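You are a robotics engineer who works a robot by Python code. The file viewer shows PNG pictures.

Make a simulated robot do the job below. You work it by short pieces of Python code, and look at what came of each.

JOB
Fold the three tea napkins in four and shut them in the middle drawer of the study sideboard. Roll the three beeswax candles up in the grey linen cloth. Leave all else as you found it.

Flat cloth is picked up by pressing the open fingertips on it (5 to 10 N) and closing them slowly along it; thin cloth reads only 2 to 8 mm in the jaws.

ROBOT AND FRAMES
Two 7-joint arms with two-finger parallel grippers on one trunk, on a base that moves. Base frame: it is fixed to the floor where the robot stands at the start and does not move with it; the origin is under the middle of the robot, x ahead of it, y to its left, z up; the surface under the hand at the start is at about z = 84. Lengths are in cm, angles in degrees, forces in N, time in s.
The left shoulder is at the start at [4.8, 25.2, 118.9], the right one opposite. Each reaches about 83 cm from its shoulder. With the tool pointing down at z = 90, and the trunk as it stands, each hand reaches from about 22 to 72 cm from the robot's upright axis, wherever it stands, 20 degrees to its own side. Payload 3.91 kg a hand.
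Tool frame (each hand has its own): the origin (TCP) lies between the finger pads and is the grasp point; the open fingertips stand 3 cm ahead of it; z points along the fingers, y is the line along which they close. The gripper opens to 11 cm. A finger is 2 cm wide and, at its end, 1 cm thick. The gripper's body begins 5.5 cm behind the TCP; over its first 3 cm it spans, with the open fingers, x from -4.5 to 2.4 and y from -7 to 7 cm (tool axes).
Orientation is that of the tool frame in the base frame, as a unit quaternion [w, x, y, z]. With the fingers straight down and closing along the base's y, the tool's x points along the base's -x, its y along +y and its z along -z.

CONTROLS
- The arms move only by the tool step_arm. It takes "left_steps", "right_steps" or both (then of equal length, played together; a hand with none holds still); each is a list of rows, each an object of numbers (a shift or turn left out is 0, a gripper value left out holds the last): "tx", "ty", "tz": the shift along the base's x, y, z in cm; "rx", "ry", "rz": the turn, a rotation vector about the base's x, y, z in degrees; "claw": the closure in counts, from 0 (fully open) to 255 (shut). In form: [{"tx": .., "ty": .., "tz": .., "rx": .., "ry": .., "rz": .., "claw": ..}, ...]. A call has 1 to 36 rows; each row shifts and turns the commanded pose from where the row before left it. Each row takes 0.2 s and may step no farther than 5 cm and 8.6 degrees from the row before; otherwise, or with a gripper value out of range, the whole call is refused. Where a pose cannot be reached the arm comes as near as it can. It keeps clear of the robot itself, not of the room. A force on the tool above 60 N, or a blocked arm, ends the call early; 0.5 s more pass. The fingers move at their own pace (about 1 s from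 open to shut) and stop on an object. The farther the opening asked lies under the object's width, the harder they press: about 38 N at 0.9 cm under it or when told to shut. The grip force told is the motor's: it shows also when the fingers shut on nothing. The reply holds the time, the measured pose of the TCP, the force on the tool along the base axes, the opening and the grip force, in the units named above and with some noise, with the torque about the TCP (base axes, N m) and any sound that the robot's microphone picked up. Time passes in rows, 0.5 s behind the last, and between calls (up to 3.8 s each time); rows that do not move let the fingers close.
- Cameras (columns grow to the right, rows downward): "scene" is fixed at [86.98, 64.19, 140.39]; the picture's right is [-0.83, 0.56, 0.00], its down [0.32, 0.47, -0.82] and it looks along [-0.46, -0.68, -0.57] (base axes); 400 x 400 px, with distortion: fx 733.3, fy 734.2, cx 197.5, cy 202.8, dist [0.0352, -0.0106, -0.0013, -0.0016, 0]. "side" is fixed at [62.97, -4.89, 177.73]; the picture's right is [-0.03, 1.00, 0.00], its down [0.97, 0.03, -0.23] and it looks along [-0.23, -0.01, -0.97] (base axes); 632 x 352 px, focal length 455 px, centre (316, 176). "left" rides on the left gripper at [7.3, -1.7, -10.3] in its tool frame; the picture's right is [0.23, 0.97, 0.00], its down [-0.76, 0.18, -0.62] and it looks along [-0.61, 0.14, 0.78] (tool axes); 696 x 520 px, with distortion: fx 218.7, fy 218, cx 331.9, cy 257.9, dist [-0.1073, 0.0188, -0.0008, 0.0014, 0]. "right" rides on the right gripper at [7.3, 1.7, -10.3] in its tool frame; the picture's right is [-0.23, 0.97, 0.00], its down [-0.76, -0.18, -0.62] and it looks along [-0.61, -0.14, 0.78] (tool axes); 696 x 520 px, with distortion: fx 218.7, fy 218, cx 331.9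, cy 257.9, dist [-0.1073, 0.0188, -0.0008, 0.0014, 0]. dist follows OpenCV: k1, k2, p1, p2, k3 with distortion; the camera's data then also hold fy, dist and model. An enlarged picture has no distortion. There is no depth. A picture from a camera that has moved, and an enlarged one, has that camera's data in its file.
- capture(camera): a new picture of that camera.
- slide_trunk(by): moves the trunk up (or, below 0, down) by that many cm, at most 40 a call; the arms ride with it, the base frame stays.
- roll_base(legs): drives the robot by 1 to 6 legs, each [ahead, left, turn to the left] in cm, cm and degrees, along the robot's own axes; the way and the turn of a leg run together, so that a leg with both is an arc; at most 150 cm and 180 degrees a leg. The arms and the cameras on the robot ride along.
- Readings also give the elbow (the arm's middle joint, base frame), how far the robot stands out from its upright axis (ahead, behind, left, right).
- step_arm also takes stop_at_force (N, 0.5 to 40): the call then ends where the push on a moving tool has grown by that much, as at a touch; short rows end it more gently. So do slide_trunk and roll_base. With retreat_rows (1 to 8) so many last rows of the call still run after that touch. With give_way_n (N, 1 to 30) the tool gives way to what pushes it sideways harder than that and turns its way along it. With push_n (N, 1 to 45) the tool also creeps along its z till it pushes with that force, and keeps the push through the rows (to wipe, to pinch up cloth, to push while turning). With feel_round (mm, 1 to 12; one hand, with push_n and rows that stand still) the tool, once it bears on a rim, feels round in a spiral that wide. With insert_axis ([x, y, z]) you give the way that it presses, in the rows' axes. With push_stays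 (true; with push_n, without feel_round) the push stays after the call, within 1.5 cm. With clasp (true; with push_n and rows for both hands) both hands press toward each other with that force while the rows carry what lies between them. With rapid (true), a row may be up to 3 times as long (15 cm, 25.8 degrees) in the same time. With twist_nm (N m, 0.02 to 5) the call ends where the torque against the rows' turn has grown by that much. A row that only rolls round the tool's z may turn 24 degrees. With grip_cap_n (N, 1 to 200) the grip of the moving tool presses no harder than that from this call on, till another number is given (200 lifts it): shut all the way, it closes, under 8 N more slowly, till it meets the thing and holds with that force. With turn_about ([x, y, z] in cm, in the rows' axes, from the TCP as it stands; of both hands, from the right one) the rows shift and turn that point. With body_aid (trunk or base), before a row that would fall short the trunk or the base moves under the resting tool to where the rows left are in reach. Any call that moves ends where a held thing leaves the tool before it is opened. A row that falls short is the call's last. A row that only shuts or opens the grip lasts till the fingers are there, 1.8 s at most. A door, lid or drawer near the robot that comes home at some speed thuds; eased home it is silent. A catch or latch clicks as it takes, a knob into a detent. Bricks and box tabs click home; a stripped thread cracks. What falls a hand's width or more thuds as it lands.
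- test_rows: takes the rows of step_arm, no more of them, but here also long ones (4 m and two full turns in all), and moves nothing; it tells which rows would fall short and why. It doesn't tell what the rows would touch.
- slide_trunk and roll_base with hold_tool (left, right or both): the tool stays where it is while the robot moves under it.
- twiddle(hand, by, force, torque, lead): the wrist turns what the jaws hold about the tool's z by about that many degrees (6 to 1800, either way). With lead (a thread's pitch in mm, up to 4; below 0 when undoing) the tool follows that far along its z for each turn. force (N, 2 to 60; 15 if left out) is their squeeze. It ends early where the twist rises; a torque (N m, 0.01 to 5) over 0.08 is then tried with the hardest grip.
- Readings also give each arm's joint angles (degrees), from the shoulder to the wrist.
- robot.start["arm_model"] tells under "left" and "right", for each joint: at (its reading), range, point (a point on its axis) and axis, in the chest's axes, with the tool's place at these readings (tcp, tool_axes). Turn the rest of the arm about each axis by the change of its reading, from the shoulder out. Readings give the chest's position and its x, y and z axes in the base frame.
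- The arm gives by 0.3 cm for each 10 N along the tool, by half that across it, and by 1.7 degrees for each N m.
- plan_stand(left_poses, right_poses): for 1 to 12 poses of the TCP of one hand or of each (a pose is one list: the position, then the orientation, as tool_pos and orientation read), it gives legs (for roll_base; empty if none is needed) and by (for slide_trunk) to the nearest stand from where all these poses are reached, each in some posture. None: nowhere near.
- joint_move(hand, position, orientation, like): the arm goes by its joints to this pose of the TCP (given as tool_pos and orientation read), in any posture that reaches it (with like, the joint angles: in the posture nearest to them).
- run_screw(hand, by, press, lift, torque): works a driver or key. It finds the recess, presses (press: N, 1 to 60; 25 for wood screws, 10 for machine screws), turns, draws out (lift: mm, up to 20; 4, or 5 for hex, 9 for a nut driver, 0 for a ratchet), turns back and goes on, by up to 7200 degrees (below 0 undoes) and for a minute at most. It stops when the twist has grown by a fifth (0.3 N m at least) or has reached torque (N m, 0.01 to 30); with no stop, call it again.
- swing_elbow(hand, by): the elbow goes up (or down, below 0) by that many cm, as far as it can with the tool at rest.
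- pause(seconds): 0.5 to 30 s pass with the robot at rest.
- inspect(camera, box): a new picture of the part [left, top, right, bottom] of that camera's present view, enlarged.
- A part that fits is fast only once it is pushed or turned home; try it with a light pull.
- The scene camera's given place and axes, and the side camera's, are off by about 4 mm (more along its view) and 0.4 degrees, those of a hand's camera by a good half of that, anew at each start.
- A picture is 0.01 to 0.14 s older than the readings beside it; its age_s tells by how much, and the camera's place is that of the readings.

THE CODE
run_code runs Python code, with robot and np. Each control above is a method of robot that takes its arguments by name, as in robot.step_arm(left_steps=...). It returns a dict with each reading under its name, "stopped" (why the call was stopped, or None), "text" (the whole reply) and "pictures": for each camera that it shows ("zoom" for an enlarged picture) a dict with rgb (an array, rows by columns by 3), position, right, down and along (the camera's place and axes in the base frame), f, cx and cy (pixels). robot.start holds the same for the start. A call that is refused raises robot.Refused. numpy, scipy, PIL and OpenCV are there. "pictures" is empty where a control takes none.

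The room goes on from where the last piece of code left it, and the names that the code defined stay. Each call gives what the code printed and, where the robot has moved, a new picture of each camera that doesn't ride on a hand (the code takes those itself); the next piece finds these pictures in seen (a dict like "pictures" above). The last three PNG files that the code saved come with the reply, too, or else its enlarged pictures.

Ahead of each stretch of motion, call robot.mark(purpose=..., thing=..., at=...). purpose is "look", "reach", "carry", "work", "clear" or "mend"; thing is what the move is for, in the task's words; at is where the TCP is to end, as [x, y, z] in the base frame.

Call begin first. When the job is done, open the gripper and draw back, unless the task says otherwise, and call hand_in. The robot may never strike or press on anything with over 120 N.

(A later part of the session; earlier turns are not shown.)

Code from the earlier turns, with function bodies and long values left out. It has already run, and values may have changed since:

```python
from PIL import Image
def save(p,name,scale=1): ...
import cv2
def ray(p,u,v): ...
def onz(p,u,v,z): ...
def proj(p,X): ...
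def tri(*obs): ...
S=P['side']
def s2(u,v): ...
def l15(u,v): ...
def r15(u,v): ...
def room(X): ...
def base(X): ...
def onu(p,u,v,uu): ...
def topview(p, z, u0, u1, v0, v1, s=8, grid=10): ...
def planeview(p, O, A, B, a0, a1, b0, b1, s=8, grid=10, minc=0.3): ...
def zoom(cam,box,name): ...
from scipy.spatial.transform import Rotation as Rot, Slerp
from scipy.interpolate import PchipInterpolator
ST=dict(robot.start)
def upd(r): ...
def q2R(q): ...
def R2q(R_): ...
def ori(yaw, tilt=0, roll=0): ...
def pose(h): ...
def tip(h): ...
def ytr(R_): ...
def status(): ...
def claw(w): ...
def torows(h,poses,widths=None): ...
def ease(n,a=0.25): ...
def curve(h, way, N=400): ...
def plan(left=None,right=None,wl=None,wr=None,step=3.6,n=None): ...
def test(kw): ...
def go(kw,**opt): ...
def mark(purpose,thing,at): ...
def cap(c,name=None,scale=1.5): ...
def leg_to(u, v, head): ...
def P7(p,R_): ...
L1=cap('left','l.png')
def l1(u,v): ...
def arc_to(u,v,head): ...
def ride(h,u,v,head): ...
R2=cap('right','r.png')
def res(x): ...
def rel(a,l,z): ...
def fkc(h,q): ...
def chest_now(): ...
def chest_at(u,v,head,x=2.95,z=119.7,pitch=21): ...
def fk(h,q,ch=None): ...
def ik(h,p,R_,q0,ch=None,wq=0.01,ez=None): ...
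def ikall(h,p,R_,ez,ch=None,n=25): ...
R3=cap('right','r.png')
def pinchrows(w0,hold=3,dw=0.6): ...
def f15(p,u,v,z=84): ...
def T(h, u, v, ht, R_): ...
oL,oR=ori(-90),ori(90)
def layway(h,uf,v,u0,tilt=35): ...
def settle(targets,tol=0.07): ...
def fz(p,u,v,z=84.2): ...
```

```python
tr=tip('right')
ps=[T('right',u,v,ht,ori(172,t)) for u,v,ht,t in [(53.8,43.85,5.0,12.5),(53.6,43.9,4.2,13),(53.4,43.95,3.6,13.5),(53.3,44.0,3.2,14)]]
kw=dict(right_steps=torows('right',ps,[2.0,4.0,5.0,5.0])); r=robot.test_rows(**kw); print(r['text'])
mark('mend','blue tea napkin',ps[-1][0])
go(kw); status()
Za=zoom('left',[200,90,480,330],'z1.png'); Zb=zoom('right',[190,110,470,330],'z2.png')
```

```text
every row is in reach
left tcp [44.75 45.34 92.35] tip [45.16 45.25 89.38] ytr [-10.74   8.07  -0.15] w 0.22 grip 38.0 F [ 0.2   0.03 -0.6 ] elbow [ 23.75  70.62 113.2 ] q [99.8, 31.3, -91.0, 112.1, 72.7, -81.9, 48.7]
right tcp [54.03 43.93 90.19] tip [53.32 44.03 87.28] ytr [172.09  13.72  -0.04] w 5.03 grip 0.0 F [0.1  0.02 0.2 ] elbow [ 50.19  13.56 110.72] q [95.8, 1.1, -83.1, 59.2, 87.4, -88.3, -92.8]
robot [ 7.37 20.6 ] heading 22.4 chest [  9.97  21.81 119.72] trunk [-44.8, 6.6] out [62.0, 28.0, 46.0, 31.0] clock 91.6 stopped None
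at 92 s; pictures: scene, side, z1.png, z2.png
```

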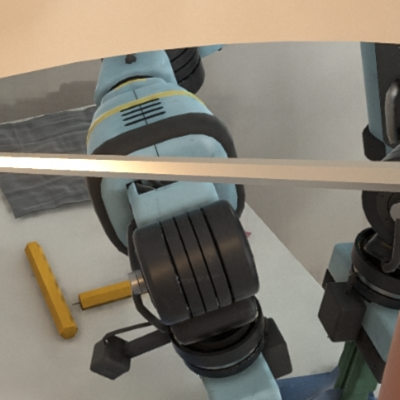

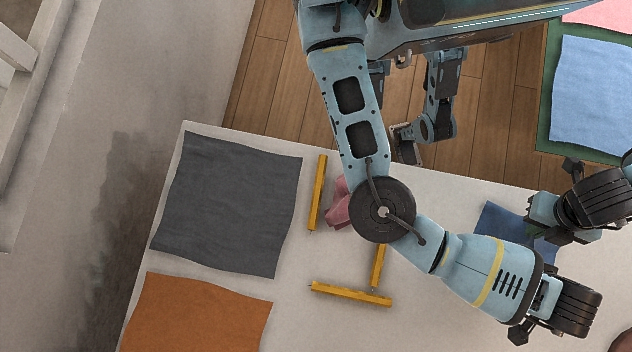

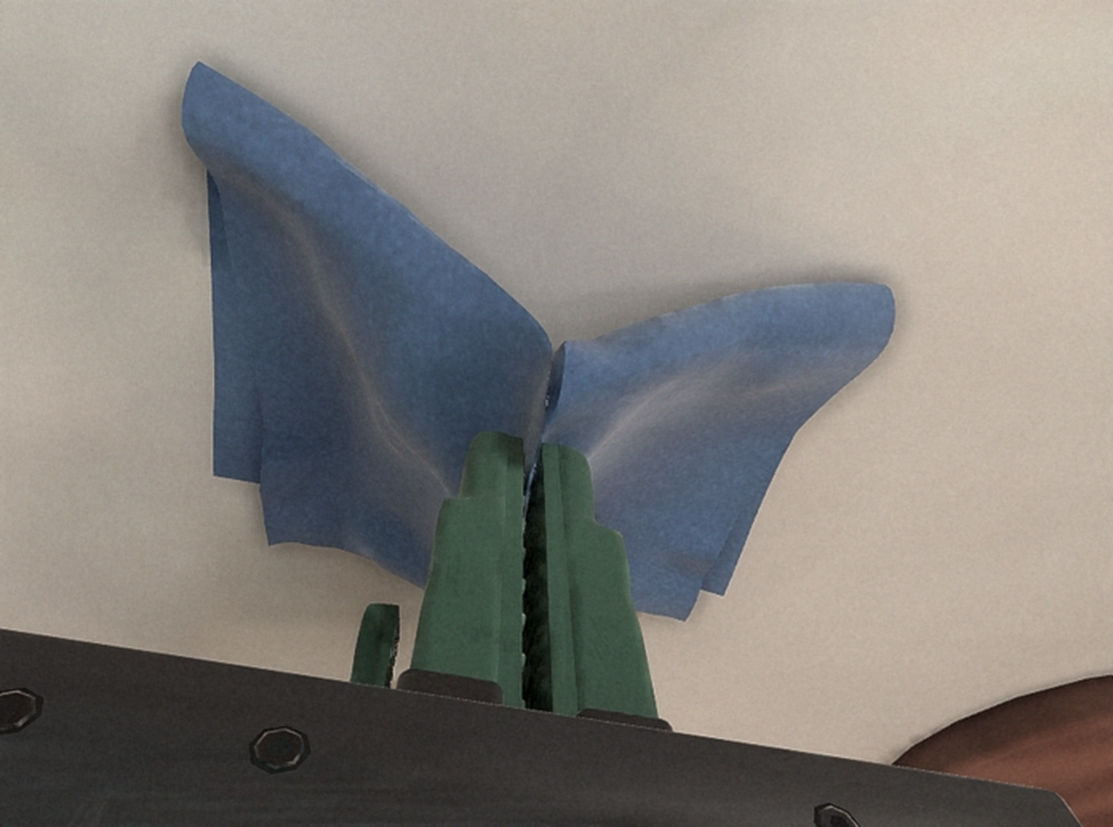

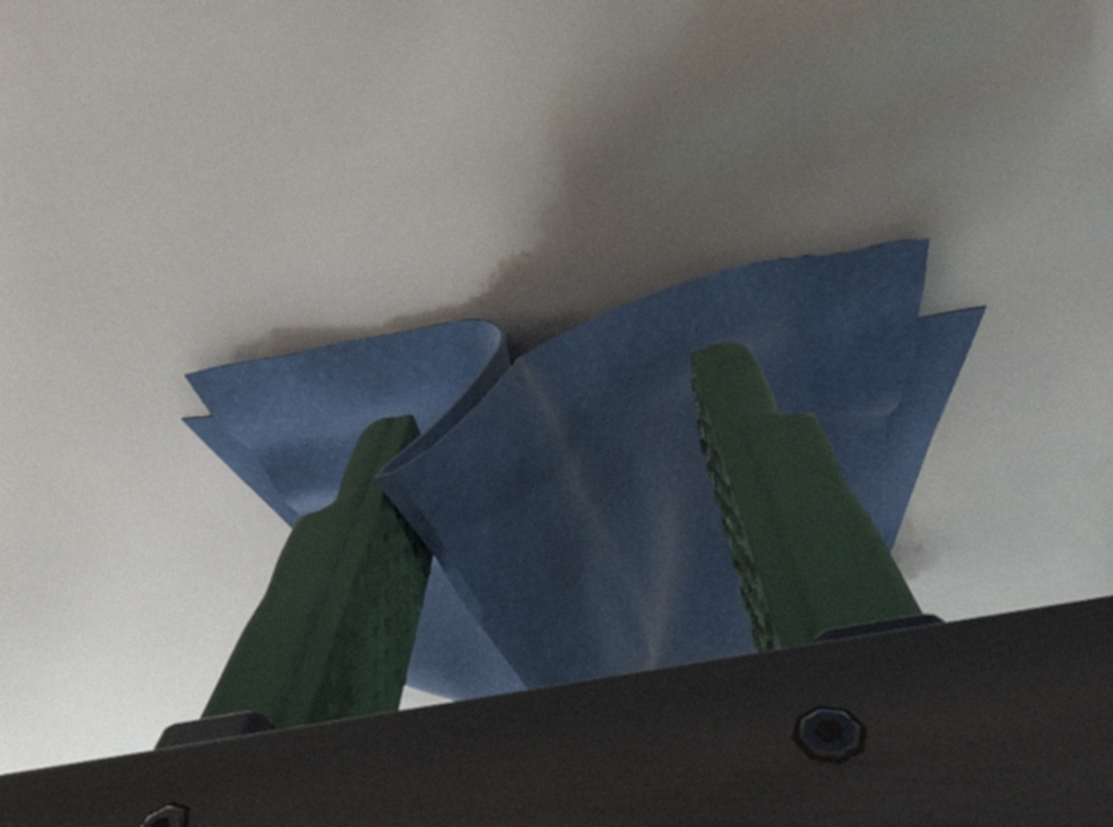

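```python
ps=[T('right',u,v,ht,ori(172,t)) for u,v,ht,t in [(53.2,44.7,2.9,14),(53.0,44.8,1.9,14.5),(52.9,44.7,1.0,15),(52.9,44.5,0.75,15),(52.9,44.3,0.75,15),(52.9,44.2,0.8,15),(52.9,44.2,0.8,15),(52.9,44.2,0.8,15)]]
kw=dict(right_steps=torows('right',ps,[5.6,5.6,5.6,4.4,3.0,1.6,0,0])); r=robot.test_rows(**kw); print(r['text'])
mark('mend','blue tea napkin',ps[-1][0])
go(kw); status()
Za=zoom('left',[200,90,480,330],'z1.png'); Zb=zoom('right',[190,110,470,330],'z2.png')
```

```text
every row is in reach
left tcp [44.74 45.32 92.33] tip [45.15 45.24 89.36] ytr [-10.75   7.94  -0.06] w 0.22 grip 38.2 F [-0.21  0.06 -0.3 ] elbow [ 23.75  70.62 113.2 ] q [99.6, 31.2, -91.1, 112.0, 72.6, -81.8, 48.6]
right tcp [53.65 44.02 87.78] tip [52.87 44.12 84.88] ytr [171.91  15.1    0.2 ] w 0.26 grip 37.8 F [ 0.23 -0.16  2.7 ] elbow [ 49.63  14.05 109.8 ] q [94.0, 0.0, -84.9, 56.0, 88.4, -86.1, -94.8]
robot [ 7.37 20.6 ] heading 22.4 chest [  9.91  21.78 119.8 ] trunk [-44.8, 6.6] out [62.0, 28.0, 46.0, 31.0] clock 93.9 stopped None
at 94 s; pictures: scene, side, z1.png, z2.png
```

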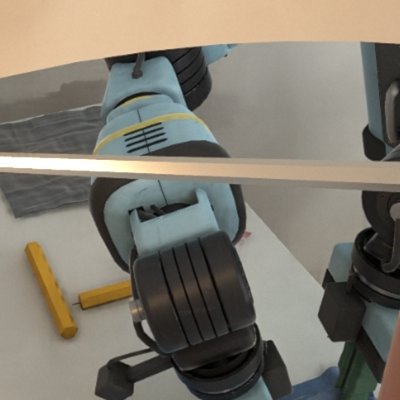

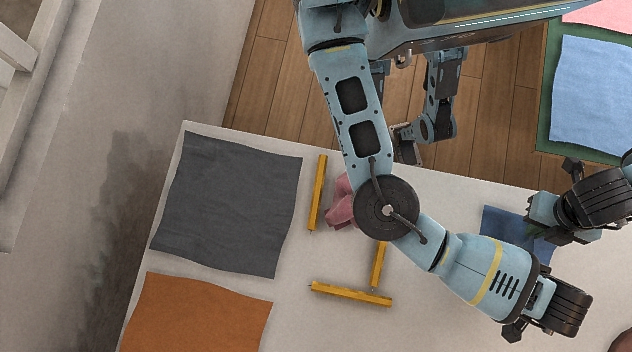

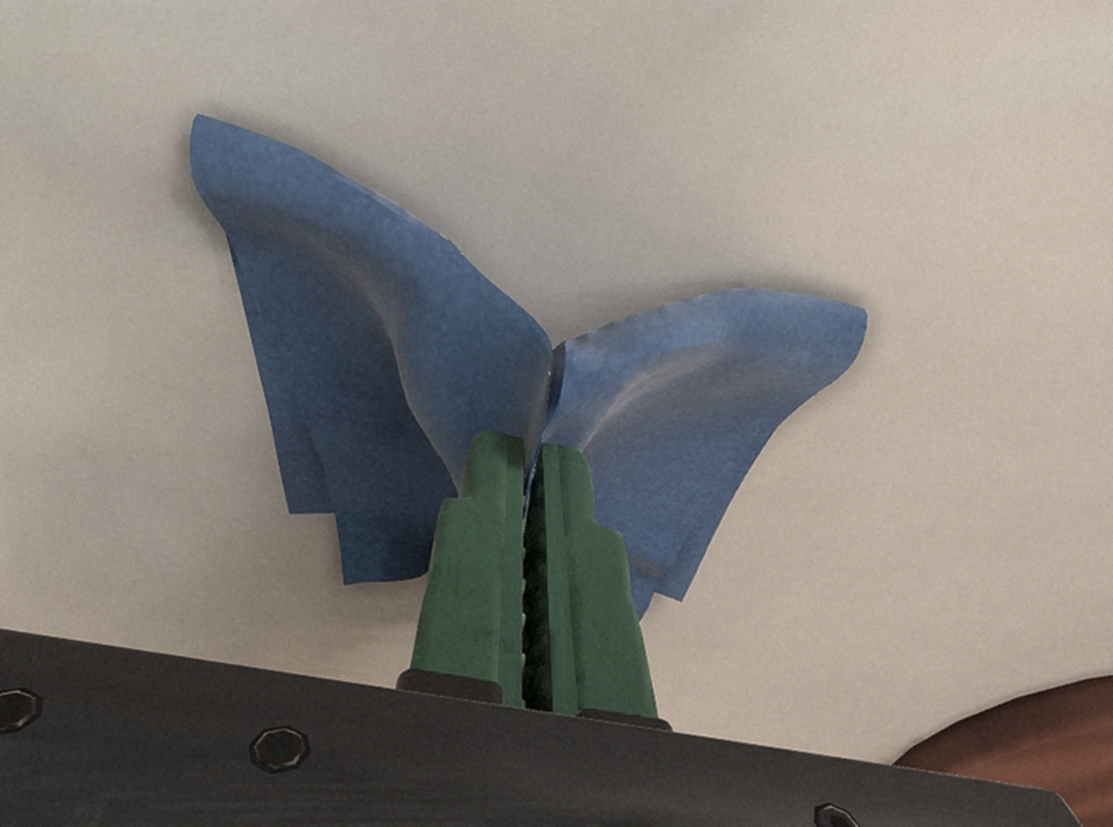

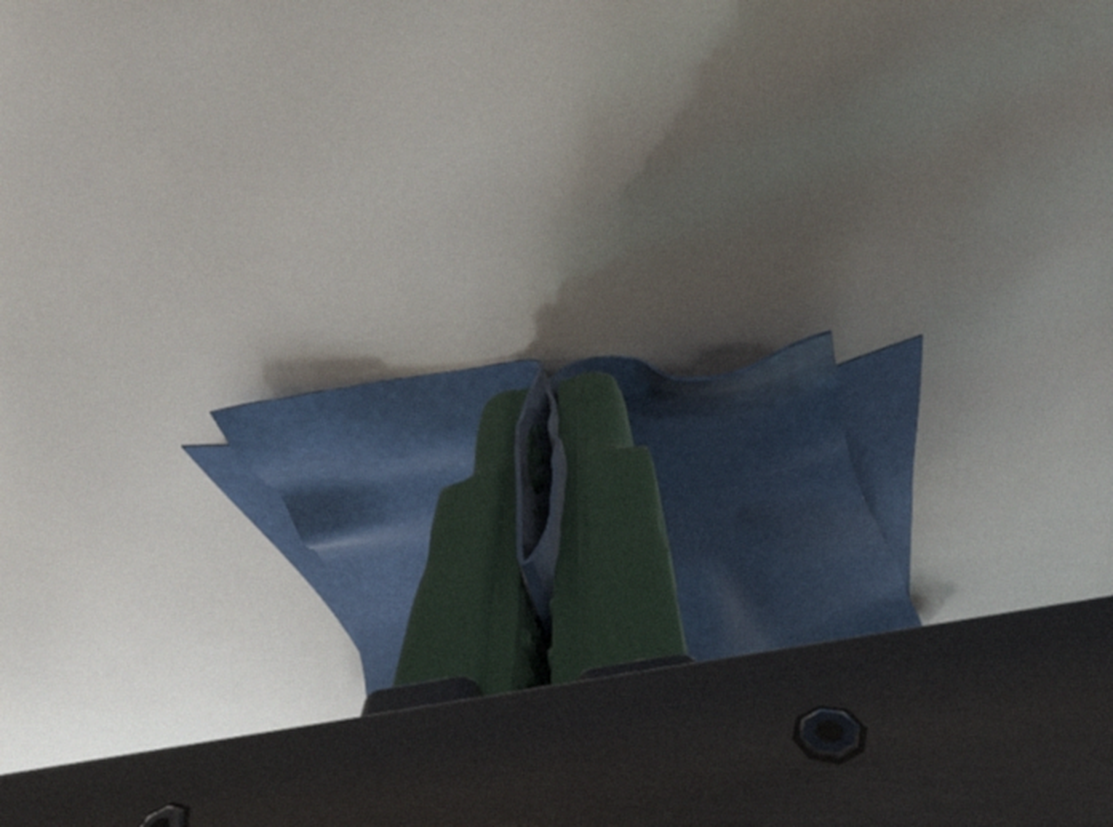

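```python
def pairway(c,ang,sep,hl,hr,tl=10,tr=12,lean=0,dl=0,dr=0):
    # ang: way from the left hand's tip to the right hand's tip
    a=np.radians(ang); d=np.array([np.cos(a),np.sin(a)]); n_=np.array([-d[1],d[0]]); c=np.array(c,float)
    l=c-d*sep/2+n_*dl; r_=c+d*sep/2+n_*dr
    return T('left',l[0],l[1],hl,ori(ang,tl,lean)),T('right',r_[0],r_[1],hr,ori(ang+180,tr,-lean))
W=[pairway((49.0,44.7),-9,8.1,8.5,5.5,9,14),pairway((49.0,44.7),-12,8.4,12.0,9.7,10,13),pairway((50.0,44.8),-38,8.4,12.6,10.4),pairway((51.3,44.9),-64,8.4,12.6,10.4),pairway((52.2,45.0),-90,8.4,12.6,10.4)]
def planpair(W,step=2.6,n=None,wl=None,wr=None):
    # both hands on one common time line
    cur=(pose('left'),pose('right')); K=[cur]+list(W)
    seg=[max(max(np.linalg.norm(K[i+1][j][0]-K[i][j][0]),np.degrees((K[i+1][j][1]*K[i][j][1].inv()).magnitude())*0.45) for j in (0,1)) for i in range(len(K)-1)]
    t=np.concatenate([[0],np.cumsum(seg)]); Lt=t[-1]; t/=Lt
    n=n or max(2,int(np.ceil(Lt/step*1.25))); s=np.clip(ease(n),0,1); out={}
    for j,(h,w) in enumerate((('left',wl),('right',wr))):
        f=PchipInterpolator(t,np.array([k[j][0] for k in K])); sl=Slerp(t,Rot.concatenate([k[j][1] for k in K]))
        out[h+'_steps']=torows(h,list(zip(f(s),sl(s))),[w]*n)
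    return out
kw=planpair(W,step=3.0); r=robot.test_rows(**kw); print(r['text'],len(kw['left_steps']))
if r['text'].startswith('every'):
    mark('work','blue tea napkin',W[-1][1][0])
    go(kw); status()
    Za=zoom('left',[200,90,480,330],'z1.png'); Zb=zoom('right',[190,90,470,330],'z2.png')
```

```text
every row is in reach 19
left tcp [52.23 49.78 99.21] tip [52.23 49.26 96.25] ytr [-90.06   9.93   0.06] w 0.22 grip 38.3 F [-0.01 -0.51 -0.1 ] elbow [ 25.95  69.17 116.71] q [106.1, 27.2, -84.8, 86.9, 93.5, -86.7, -53.0]
right tcp [52.24 40.24 97.29] tip [52.25 40.85 94.35] ytr [90.11 11.74 -0.12] w 0.26 grip 36.9 F [-0.01  0.61 -0.3 ] elbow [ 53.56   5.64 113.09] q [99.7, 15.9, -81.1, 92.9, 77.8, -84.6, 7.7]
robot [ 7.37 20.6 ] heading 22.4 chest [  9.94  21.84 119.72] trunk [-44.8, 6.6] out [59.0, 28.0, 45.0, 38.0] clock 98.0 stopped None
at 98 s; pictures: scene, side, z1.png, z2.png
```

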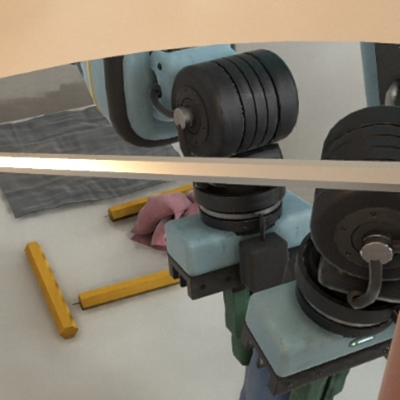

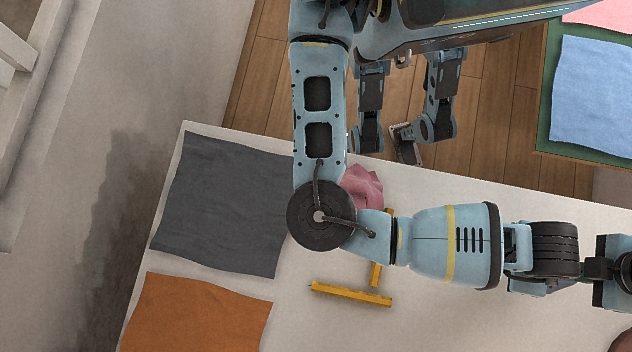

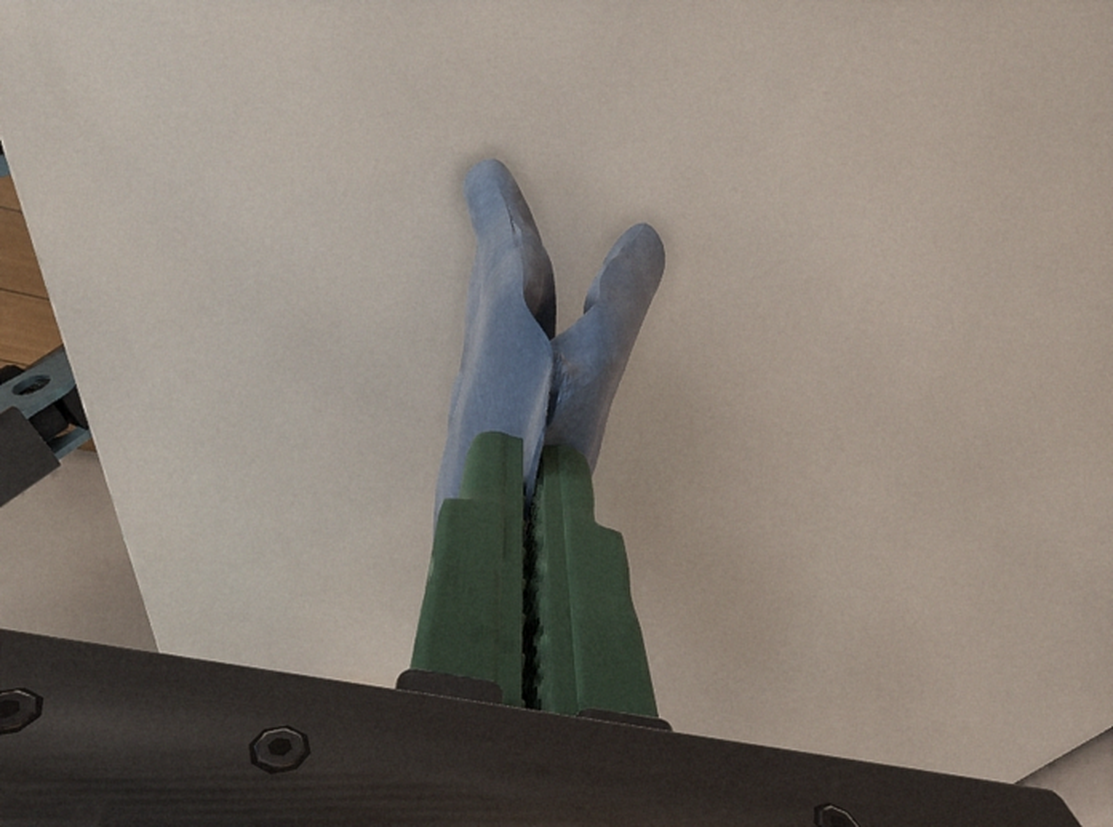

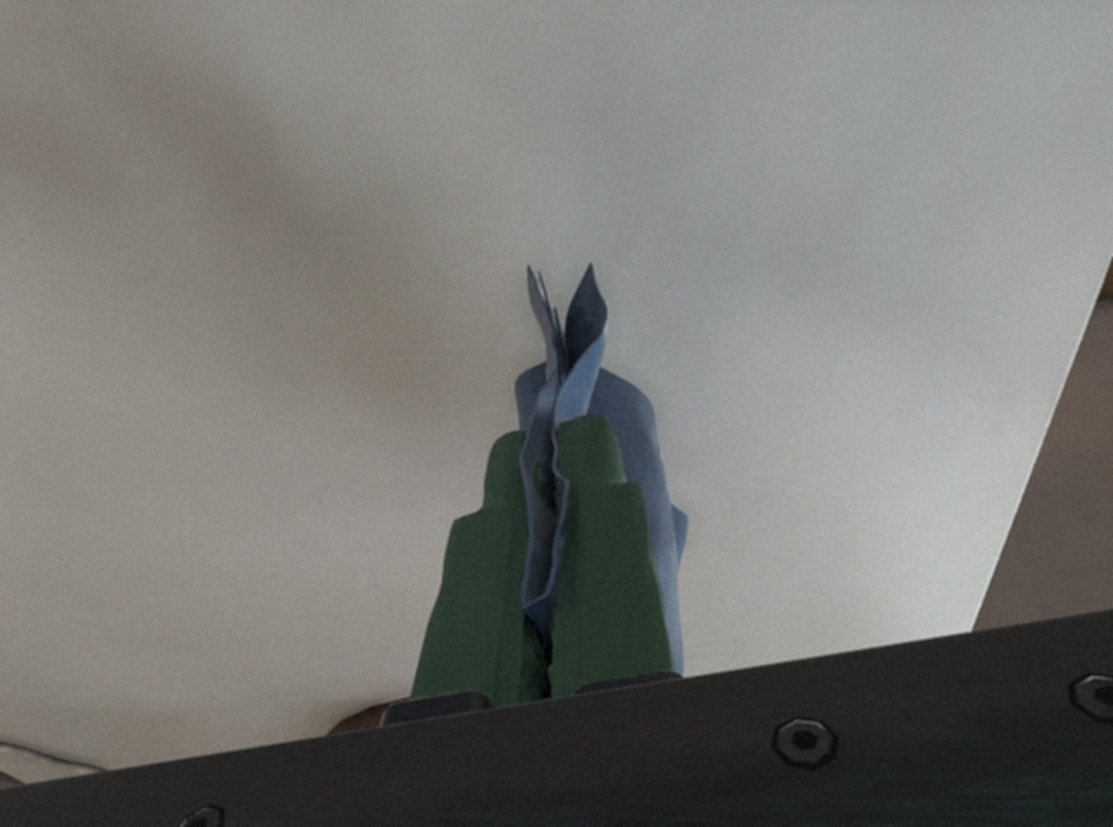

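```python
W=[pairway((50.4,45),-90,8.4,10.6,8.5,lean=5,dr=0.2),pairway((47.0,45),-90,8.4,7.8,5.9,lean=16,dr=0.7),pairway((43.5,45),-90,8.4,4.3,3.0,lean=28,dr=1.3),pairway((40.7,45),-90,8.3,1.5,1.4,lean=38,dr=2.0)]
kw=planpair(W,step=2.2); r=robot.test_rows(**kw); print(r['text'],len(kw['left_steps']))
if r['text'].startswith('every'):
    mark('work','blue tea napkin',W[-1][1][0])
    go(kw); status()
    Za=zoom('left',[200,90,480,330],'z1.png'); Zb=zoom('right',[190,90,470,330],'z2.png'); Zc=zoom('side',[430,170,600,310],'z3.png')
```

```text
every row is in reach 11
left tcp [38.74 49.45 87.66] tip [40.58 49.03 85.33] ytr [-90.25  10.16  37.89] w 0.22 grip 38.3 F [ 0.05 -3.14  1.4 ] elbow [  9.17  76.65 107.98] q [80.4, 55.7, -92.7, 134.1, 25.6, -57.4, -16.5]
right tcp [40.83 40.41 87.79] tip [42.67 40.92 85.48] ytr [ 90.    12.49 -37.87] w 0.26 grip 37.1 F [-0.07  3.24 -1.4 ] elbow [ 49.05  14.39 108.3 ] q [93.8, -1.0, -106.5, 108.9, 34.3, -101.7, 50.0]
robot [ 7.37 20.6 ] heading 22.4 chest [  9.98  21.83 119.66] trunk [-44.8, 6.6] out [44.0, 28.0, 58.0, 31.0] clock 100.8 stopped None
at 101 s; pictures: scene, side, z1.png, z2.png, z3.png
```

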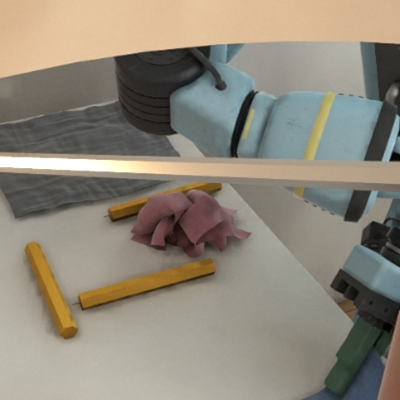

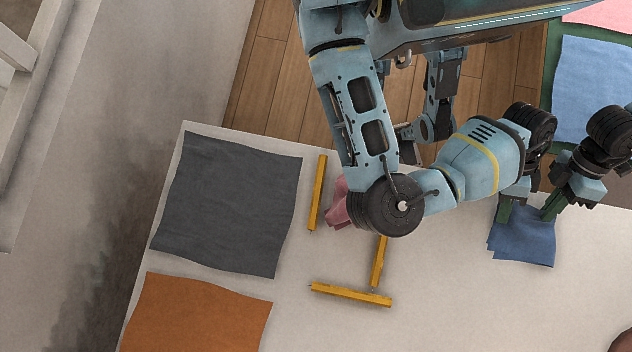

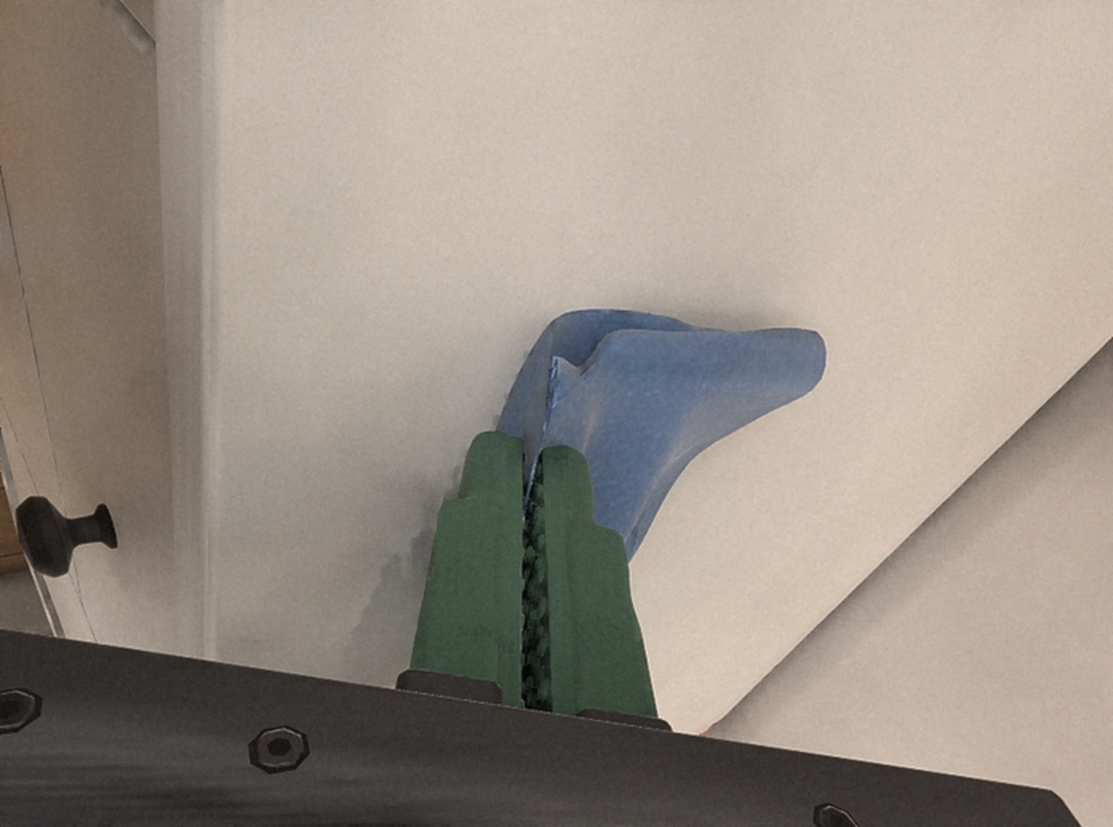

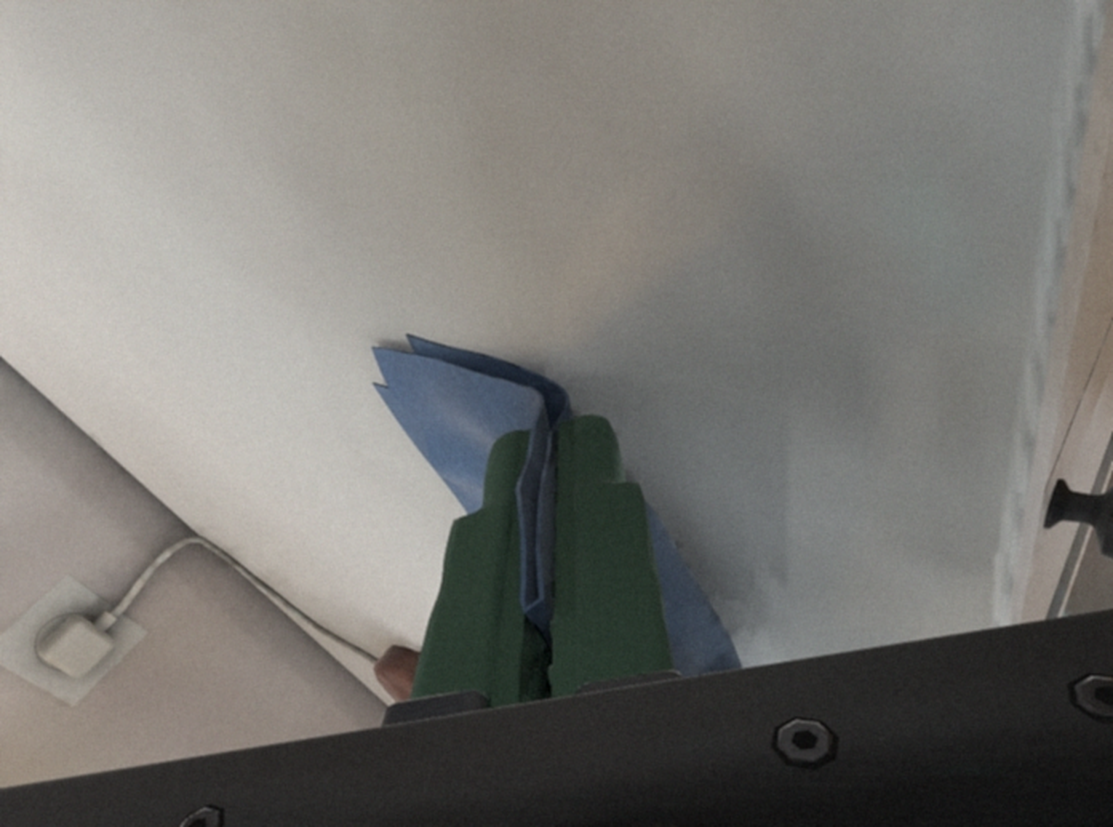

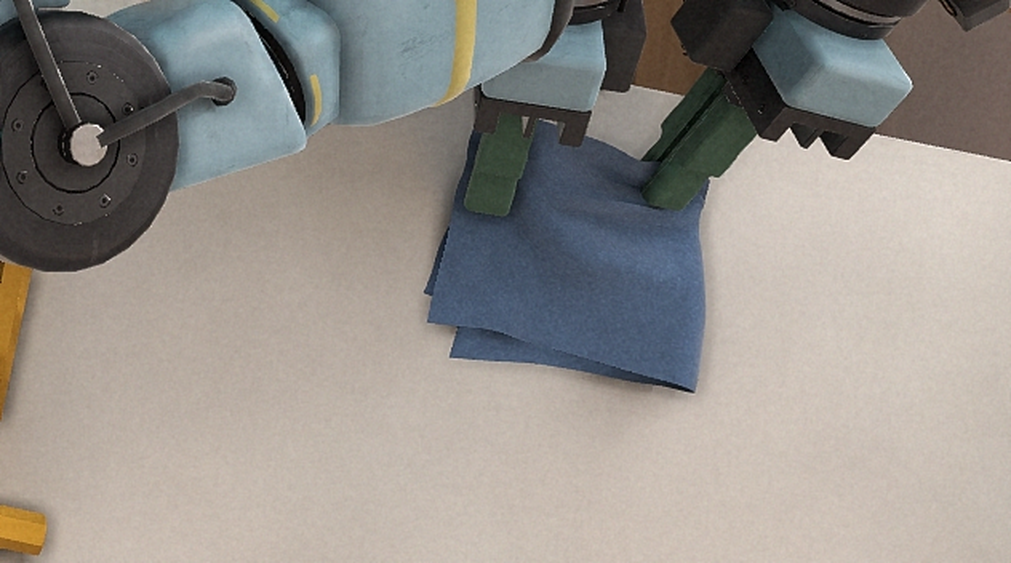

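```python
def release_rows(h,w,way,pre=2,step=3.0,n=None):
    kw=plan(**{h:way},step=step,n=n); rows=kw[h+'_steps']
    return [dict(claw=claw(w)) for _ in range(pre)]+rows
pl,Rl=pose('left'); pr,Rr=pose('right')
wl_=[(pl-Rl.apply([0,0,3.0])+np.array([-0.6,0,0]),Rl),(pl+np.array([-4.5,3.5,8.0]),ori(-85,8,22))]
wr_=[(pr-Rr.apply([0,0,5.5])+np.array([-0.8,0,0]),Rr),(pr+np.array([-5.5,-4.0,9.0]),ori(85,8,-22))]
kw=dict(left_steps=release_rows('left',2.2,wl_,1,n=7),right_steps=release_rows('right',2.2,wr_,1,n=7))
r=robot.test_rows(**kw); print(r['text'])
mark('clear','blue tea napkin',wr_[-1][0])
go(kw); status()
Zc=zoom('side',[450,170,600,300],'z3.png'); L9=cap('left','l.png')
```

```text
every row is in reach
left tcp [34.36 53.04 95.56] tip [35.5  52.77 92.8 ] ytr [-85.01   7.71  21.84] w 2.26 grip 0.1 F [ 0.02 -0.1  -0.2 ] elbow [  7.4   78.47 114.5 ] q [95.8, 62.7, -87.3, 140.8, 61.2, -71.8, -25.0]
right tcp [35.34 36.36 96.79] tip [36.49 36.63 94.03] ytr [ 85.18   7.65 -22.01] w 2.26 grip 0.2 F [-0.15  0.28  0.1 ] elbow [ 50.94  14.5  119.  ] q [111.6, 0.2, -99.5, 122.1, 68.0, -97.0, 60.9]
robot [ 7.37 20.6 ] heading 22.4 chest [  9.98  21.83 119.73] trunk [-44.8, 6.6] out [45.0, 28.0, 60.0, 31.0] clock 103.1 stopped None
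at 103 s; pictures: scene, side, z3.png, l.png
```

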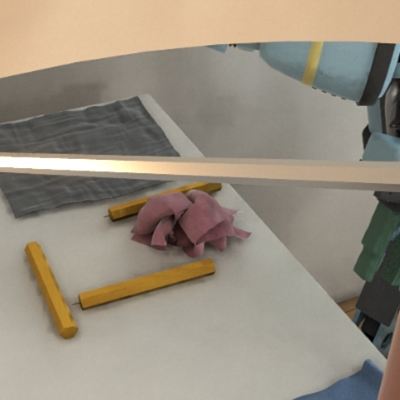

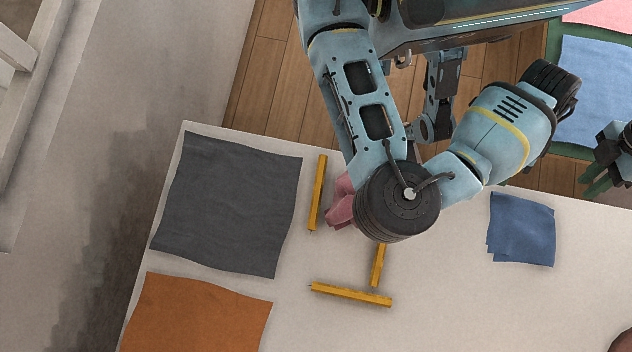

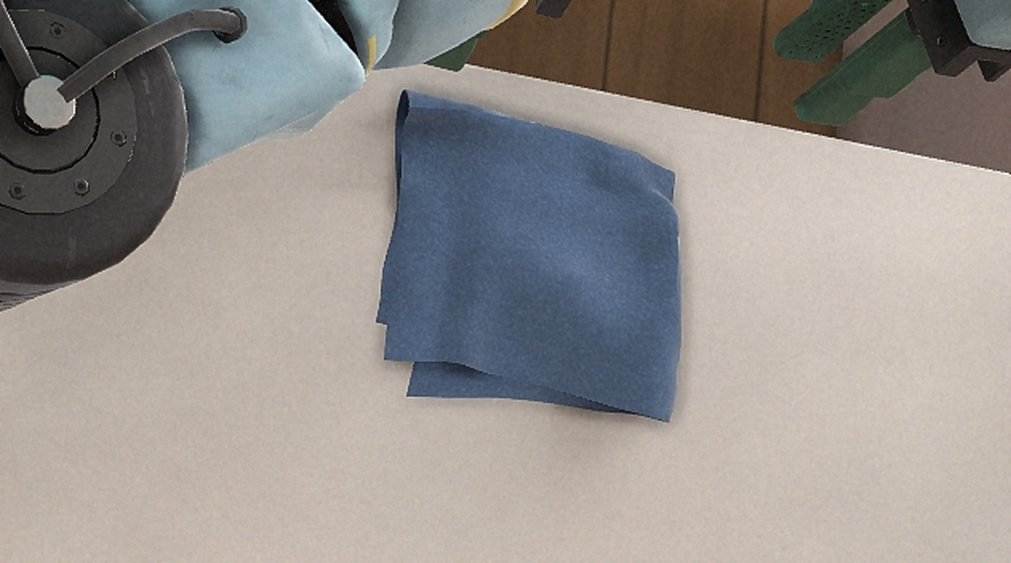

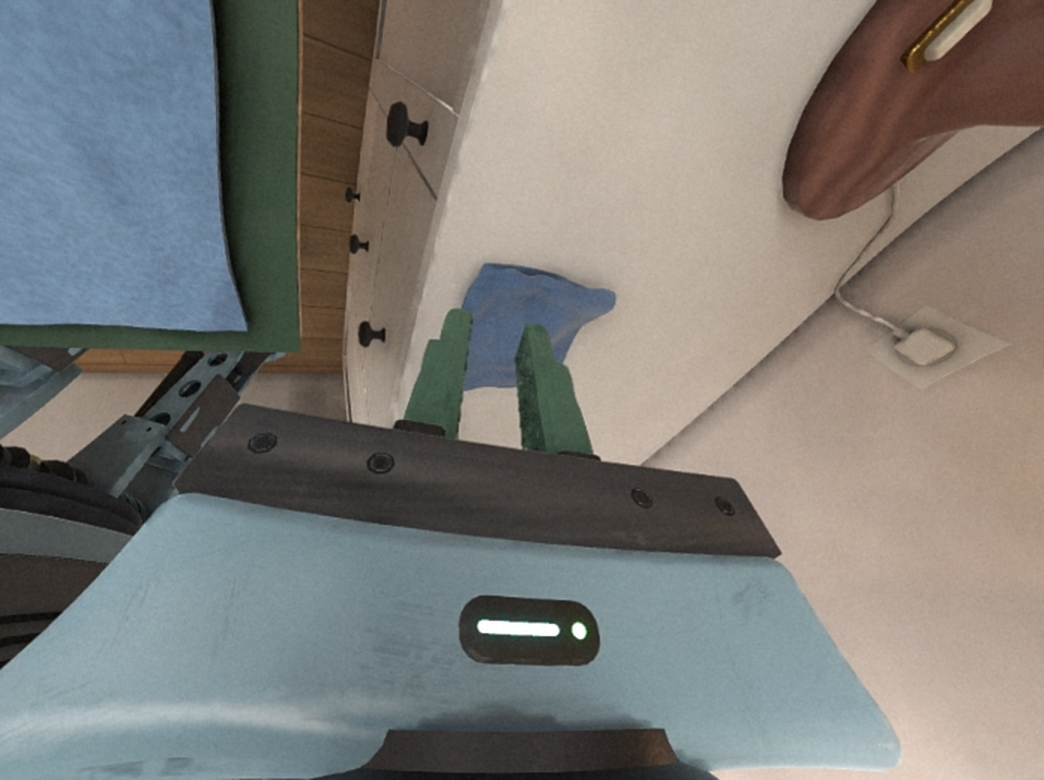

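```python
Sg=cap('side')
def seg_candles(p,z=85.0,s=10,box=(30,80,-32,30)):
    im=topview(p,z,*box,s,0); hsv=cv2.cvtColor(im,cv2.COLOR_RGB2HSV)
    m=((hsv[...,0]>14)&(hsv[...,0]<26)&(hsv[...,1]>150)&(hsv[...,2]>60)).astype(np.uint8)
    m=cv2.morphologyEx(m,cv2.MORPH_OPEN,np.ones((5,5),np.uint8))
    n,lab,st,cen=cv2.connectedComponentsWithStats(m); out=[]
    for i in range(1,n):
        if st[i,4]<4*s*s: continue
        yy,xx=np.nonzero(lab==i); Q=np.stack([box[1]-(yy+.5)/s,box[3]-(xx+.5)/s],1); c=Q.mean(0)
        w,vv=np.linalg.eigh(np.cov((Q-c).T)); d=vv[:,1]; t=(Q-c)@d; q=(Q-c)@vv[:,0]
        out.append((c+d*(t.max()+t.min())/2,round(np.degrees(np.arctan2(d[1],d[0]))%180,1),round(t.max()-t.min(),1),round(np.sqrt(12*w[0]),2)))
    return out
for nm,p in(('side0',S),('R2',R2),('R3',R3),('L1',L1),('side now',Sg)): print(nm,seg_candles(p))
w=[T('right',50,26,10,ori(90,4,-8)),T('right',63.7,13.5,4.5,oR)]
kw=plan(right=w,wr=3.8,step=4.2); print(robot.test_rows(**kw)['text'])
mark('reach','beeswax candle',w[-1][0]); go(kw); status()
R9=cap('right','r.png'); print(seg_candles(R9,z=84.95))
Image.fromarray(topview(R9,84.95,52,74,0,26,24,2)).save('t1.png')
```

```text
side0 [(array([63.71, 13.45]), np.float64(89.7), np.float64(15.8), np.float64(1.76)), (array([53.24, 17.6 ]), np.float64(177.8), np.float64(15.8), np.float64(1.75)), (array([44.85,  2.67]), np.float64(2.5), np.float64(16.0), np.float64(1.75))]
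R2 [(array([63.19, 13.05]), np.float64(90.6), np.float64(16.0), np.float64(1.94)), (array([52.95, 17.41]), np.float64(178.4), np.float64(16.4), np.float64(1.73)), (array([48.26,  2.54]), np.float64(2.0), np.float64(8.6), np.float64(1.97))]
R3 [(array([63.47, 13.7 ]), np.float64(90.8), np.float64(16.3), np.float64(1.78)), (array([52.95, 17.77]), np.float64(178.8), np.float64(16.4), np.float64(1.8))]
L1 [(array([63.49, 18.25]), np.float64(89.3), np.float64(6.8), np.float64(2.31)), (array([53.44, 17.98]), np.float64(178.1), np.float64(16.4), np.float64(1.78)), (array([45.  ,  3.17]), np.float64(2.8), np.float64(16.1), np.float64(1.78))]
side now [(array([63.7, 13.4]), np.float64(89.8), np.float64(15.7), np.float64(1.78)), (array([56.94, 17.47]), np.float64(177.8), np.float64(8.4), np.float64(1.76)), (array([44.84,  2.65]), np.float64(2.4), np.float64(16.0), np.float64(1.72))]
every row is in reach
left tcp [34.31 53.01 95.57] tip [35.47 52.74 92.81] ytr [-85.1    7.69  22.02] w 2.26 grip 0.2 F [-0.3  -0.05 -0.3 ] elbow [  7.34  78.48 114.5 ] q [95.6, 62.8, -87.4, 140.9, 60.8, -71.6, -24.9]
right tcp [63.7  13.43 91.48] tip [63.7  13.44 88.48] ytr [89.9   0.16  0.01] w 3.74 grip 0.0 F [-0.12  0.08  0.2 ] elbow [ 51.68 -14.28 117.  ] q [106.8, 51.2, -99.3, 100.4, 85.3, -78.1, -17.8]
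robot [ 7.37 20.6 ] heading 22.4 chest [  9.96  21.81 119.78] trunk [-44.8, 6.6] out [56.0, 28.0, 60.0, 56.0] clock 105.9 stopped None
[(array([63.53, 13.75]), np.float64(90.3), np.float64(16.8), np.float64(1.84)), (array([51.3, 17.8]), np.float64(177.8), np.float64(15.0), np.float64(1.99))]
at 106 s; pictures: scene, side, r.png, t1.png
```

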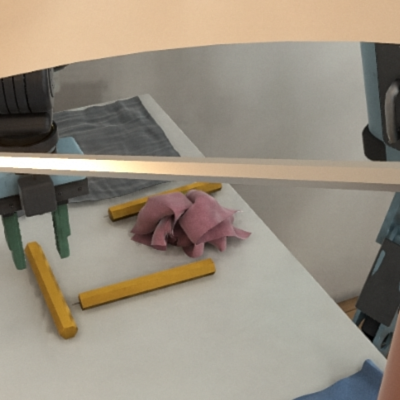

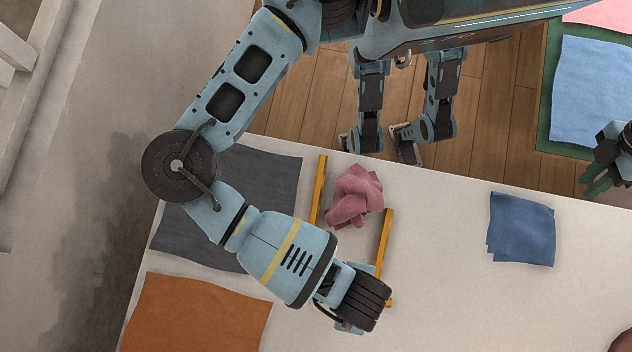

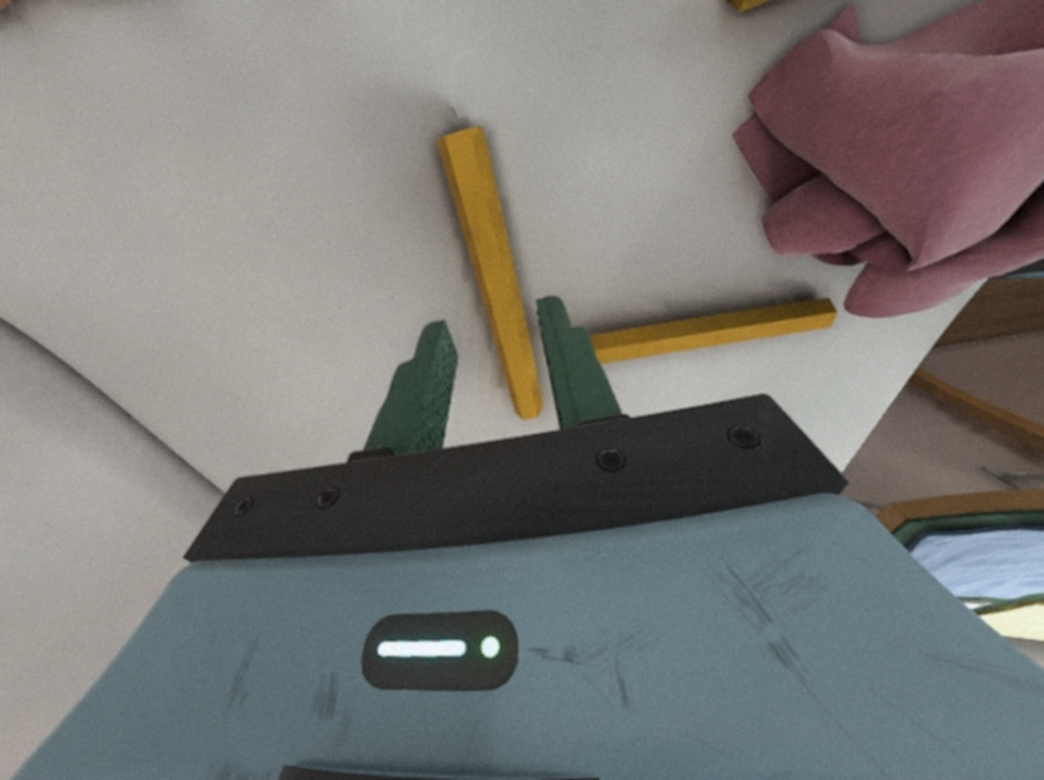

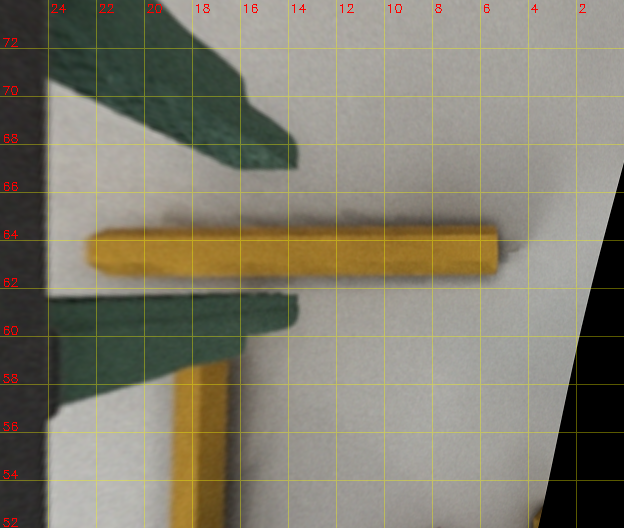

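```python
def grip(h,cap_=None,n=2):
    kw={h+'_steps':[dict(claw=255) for _ in range(n)]}
    r=upd(robot.step_arm(**kw,**({'grip_cap_n':cap_} if cap_ else {}))); print('width',ST[h+'_width'],'force',ST[h+'_grasp_force']); return r
w=[T('right',63.55,13.4,0.35,oR)]
mark('reach','beeswax candle',w[-1][0]); go(plan(right=w,n=4)); grip('right',15,1)
if 1.3<ST['right_width']<2.2:
    w=[T('right',63.3,12.5,3.5,oR),T('right',60.5,0,5.0,oR),T('right',55.5,-13,4.0,oR),T('right',54.7,-15,1.3,oR)]
    kw=plan(right=w,step=3.6); print(robot.test_rows(**kw)['text'])
    mark('carry','beeswax candle',T('right',54.7,-15,0.5,oR)[0]); go(kw); status()
    R9=cap('right','r.png'); Image.fromarray(topview(R9,84.2,34,70,-32,2,22,2)).save('t1.png')
```

```text
width 1.89 force 13.4
every row is in reach
left tcp [34.31 52.98 95.59] tip [35.46 52.71 92.83] ytr [-85.1    7.69  22.02] w 2.26 grip 0.0 F [ 0.05 -0.3  -0.4 ] elbow [  7.42  78.6  114.4 ] q [95.9, 62.9, -87.2, 141.1, 61.1, -71.8, -24.8]
right tcp [ 54.61 -15.01  88.32] tip [ 54.62 -15.02  85.32] ytr [89.9  -0.15 -0.18] w 1.89 grip 13.5 F [ 0.08  0.12 -0.3 ] elbow [ 31.84 -32.44 118.51] q [102.3, 98.8, -104.0, 118.4, 79.7, -69.5, -46.3]
robot [ 7.37 20.6 ] heading 22.4 chest [  9.98  21.82 119.63] trunk [-44.8, 6.6] out [41.0, 28.0, 60.0, 65.0] clock 111.5 stopped None
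at 112 s; pictures: scene, side, r.png, t1.png
```

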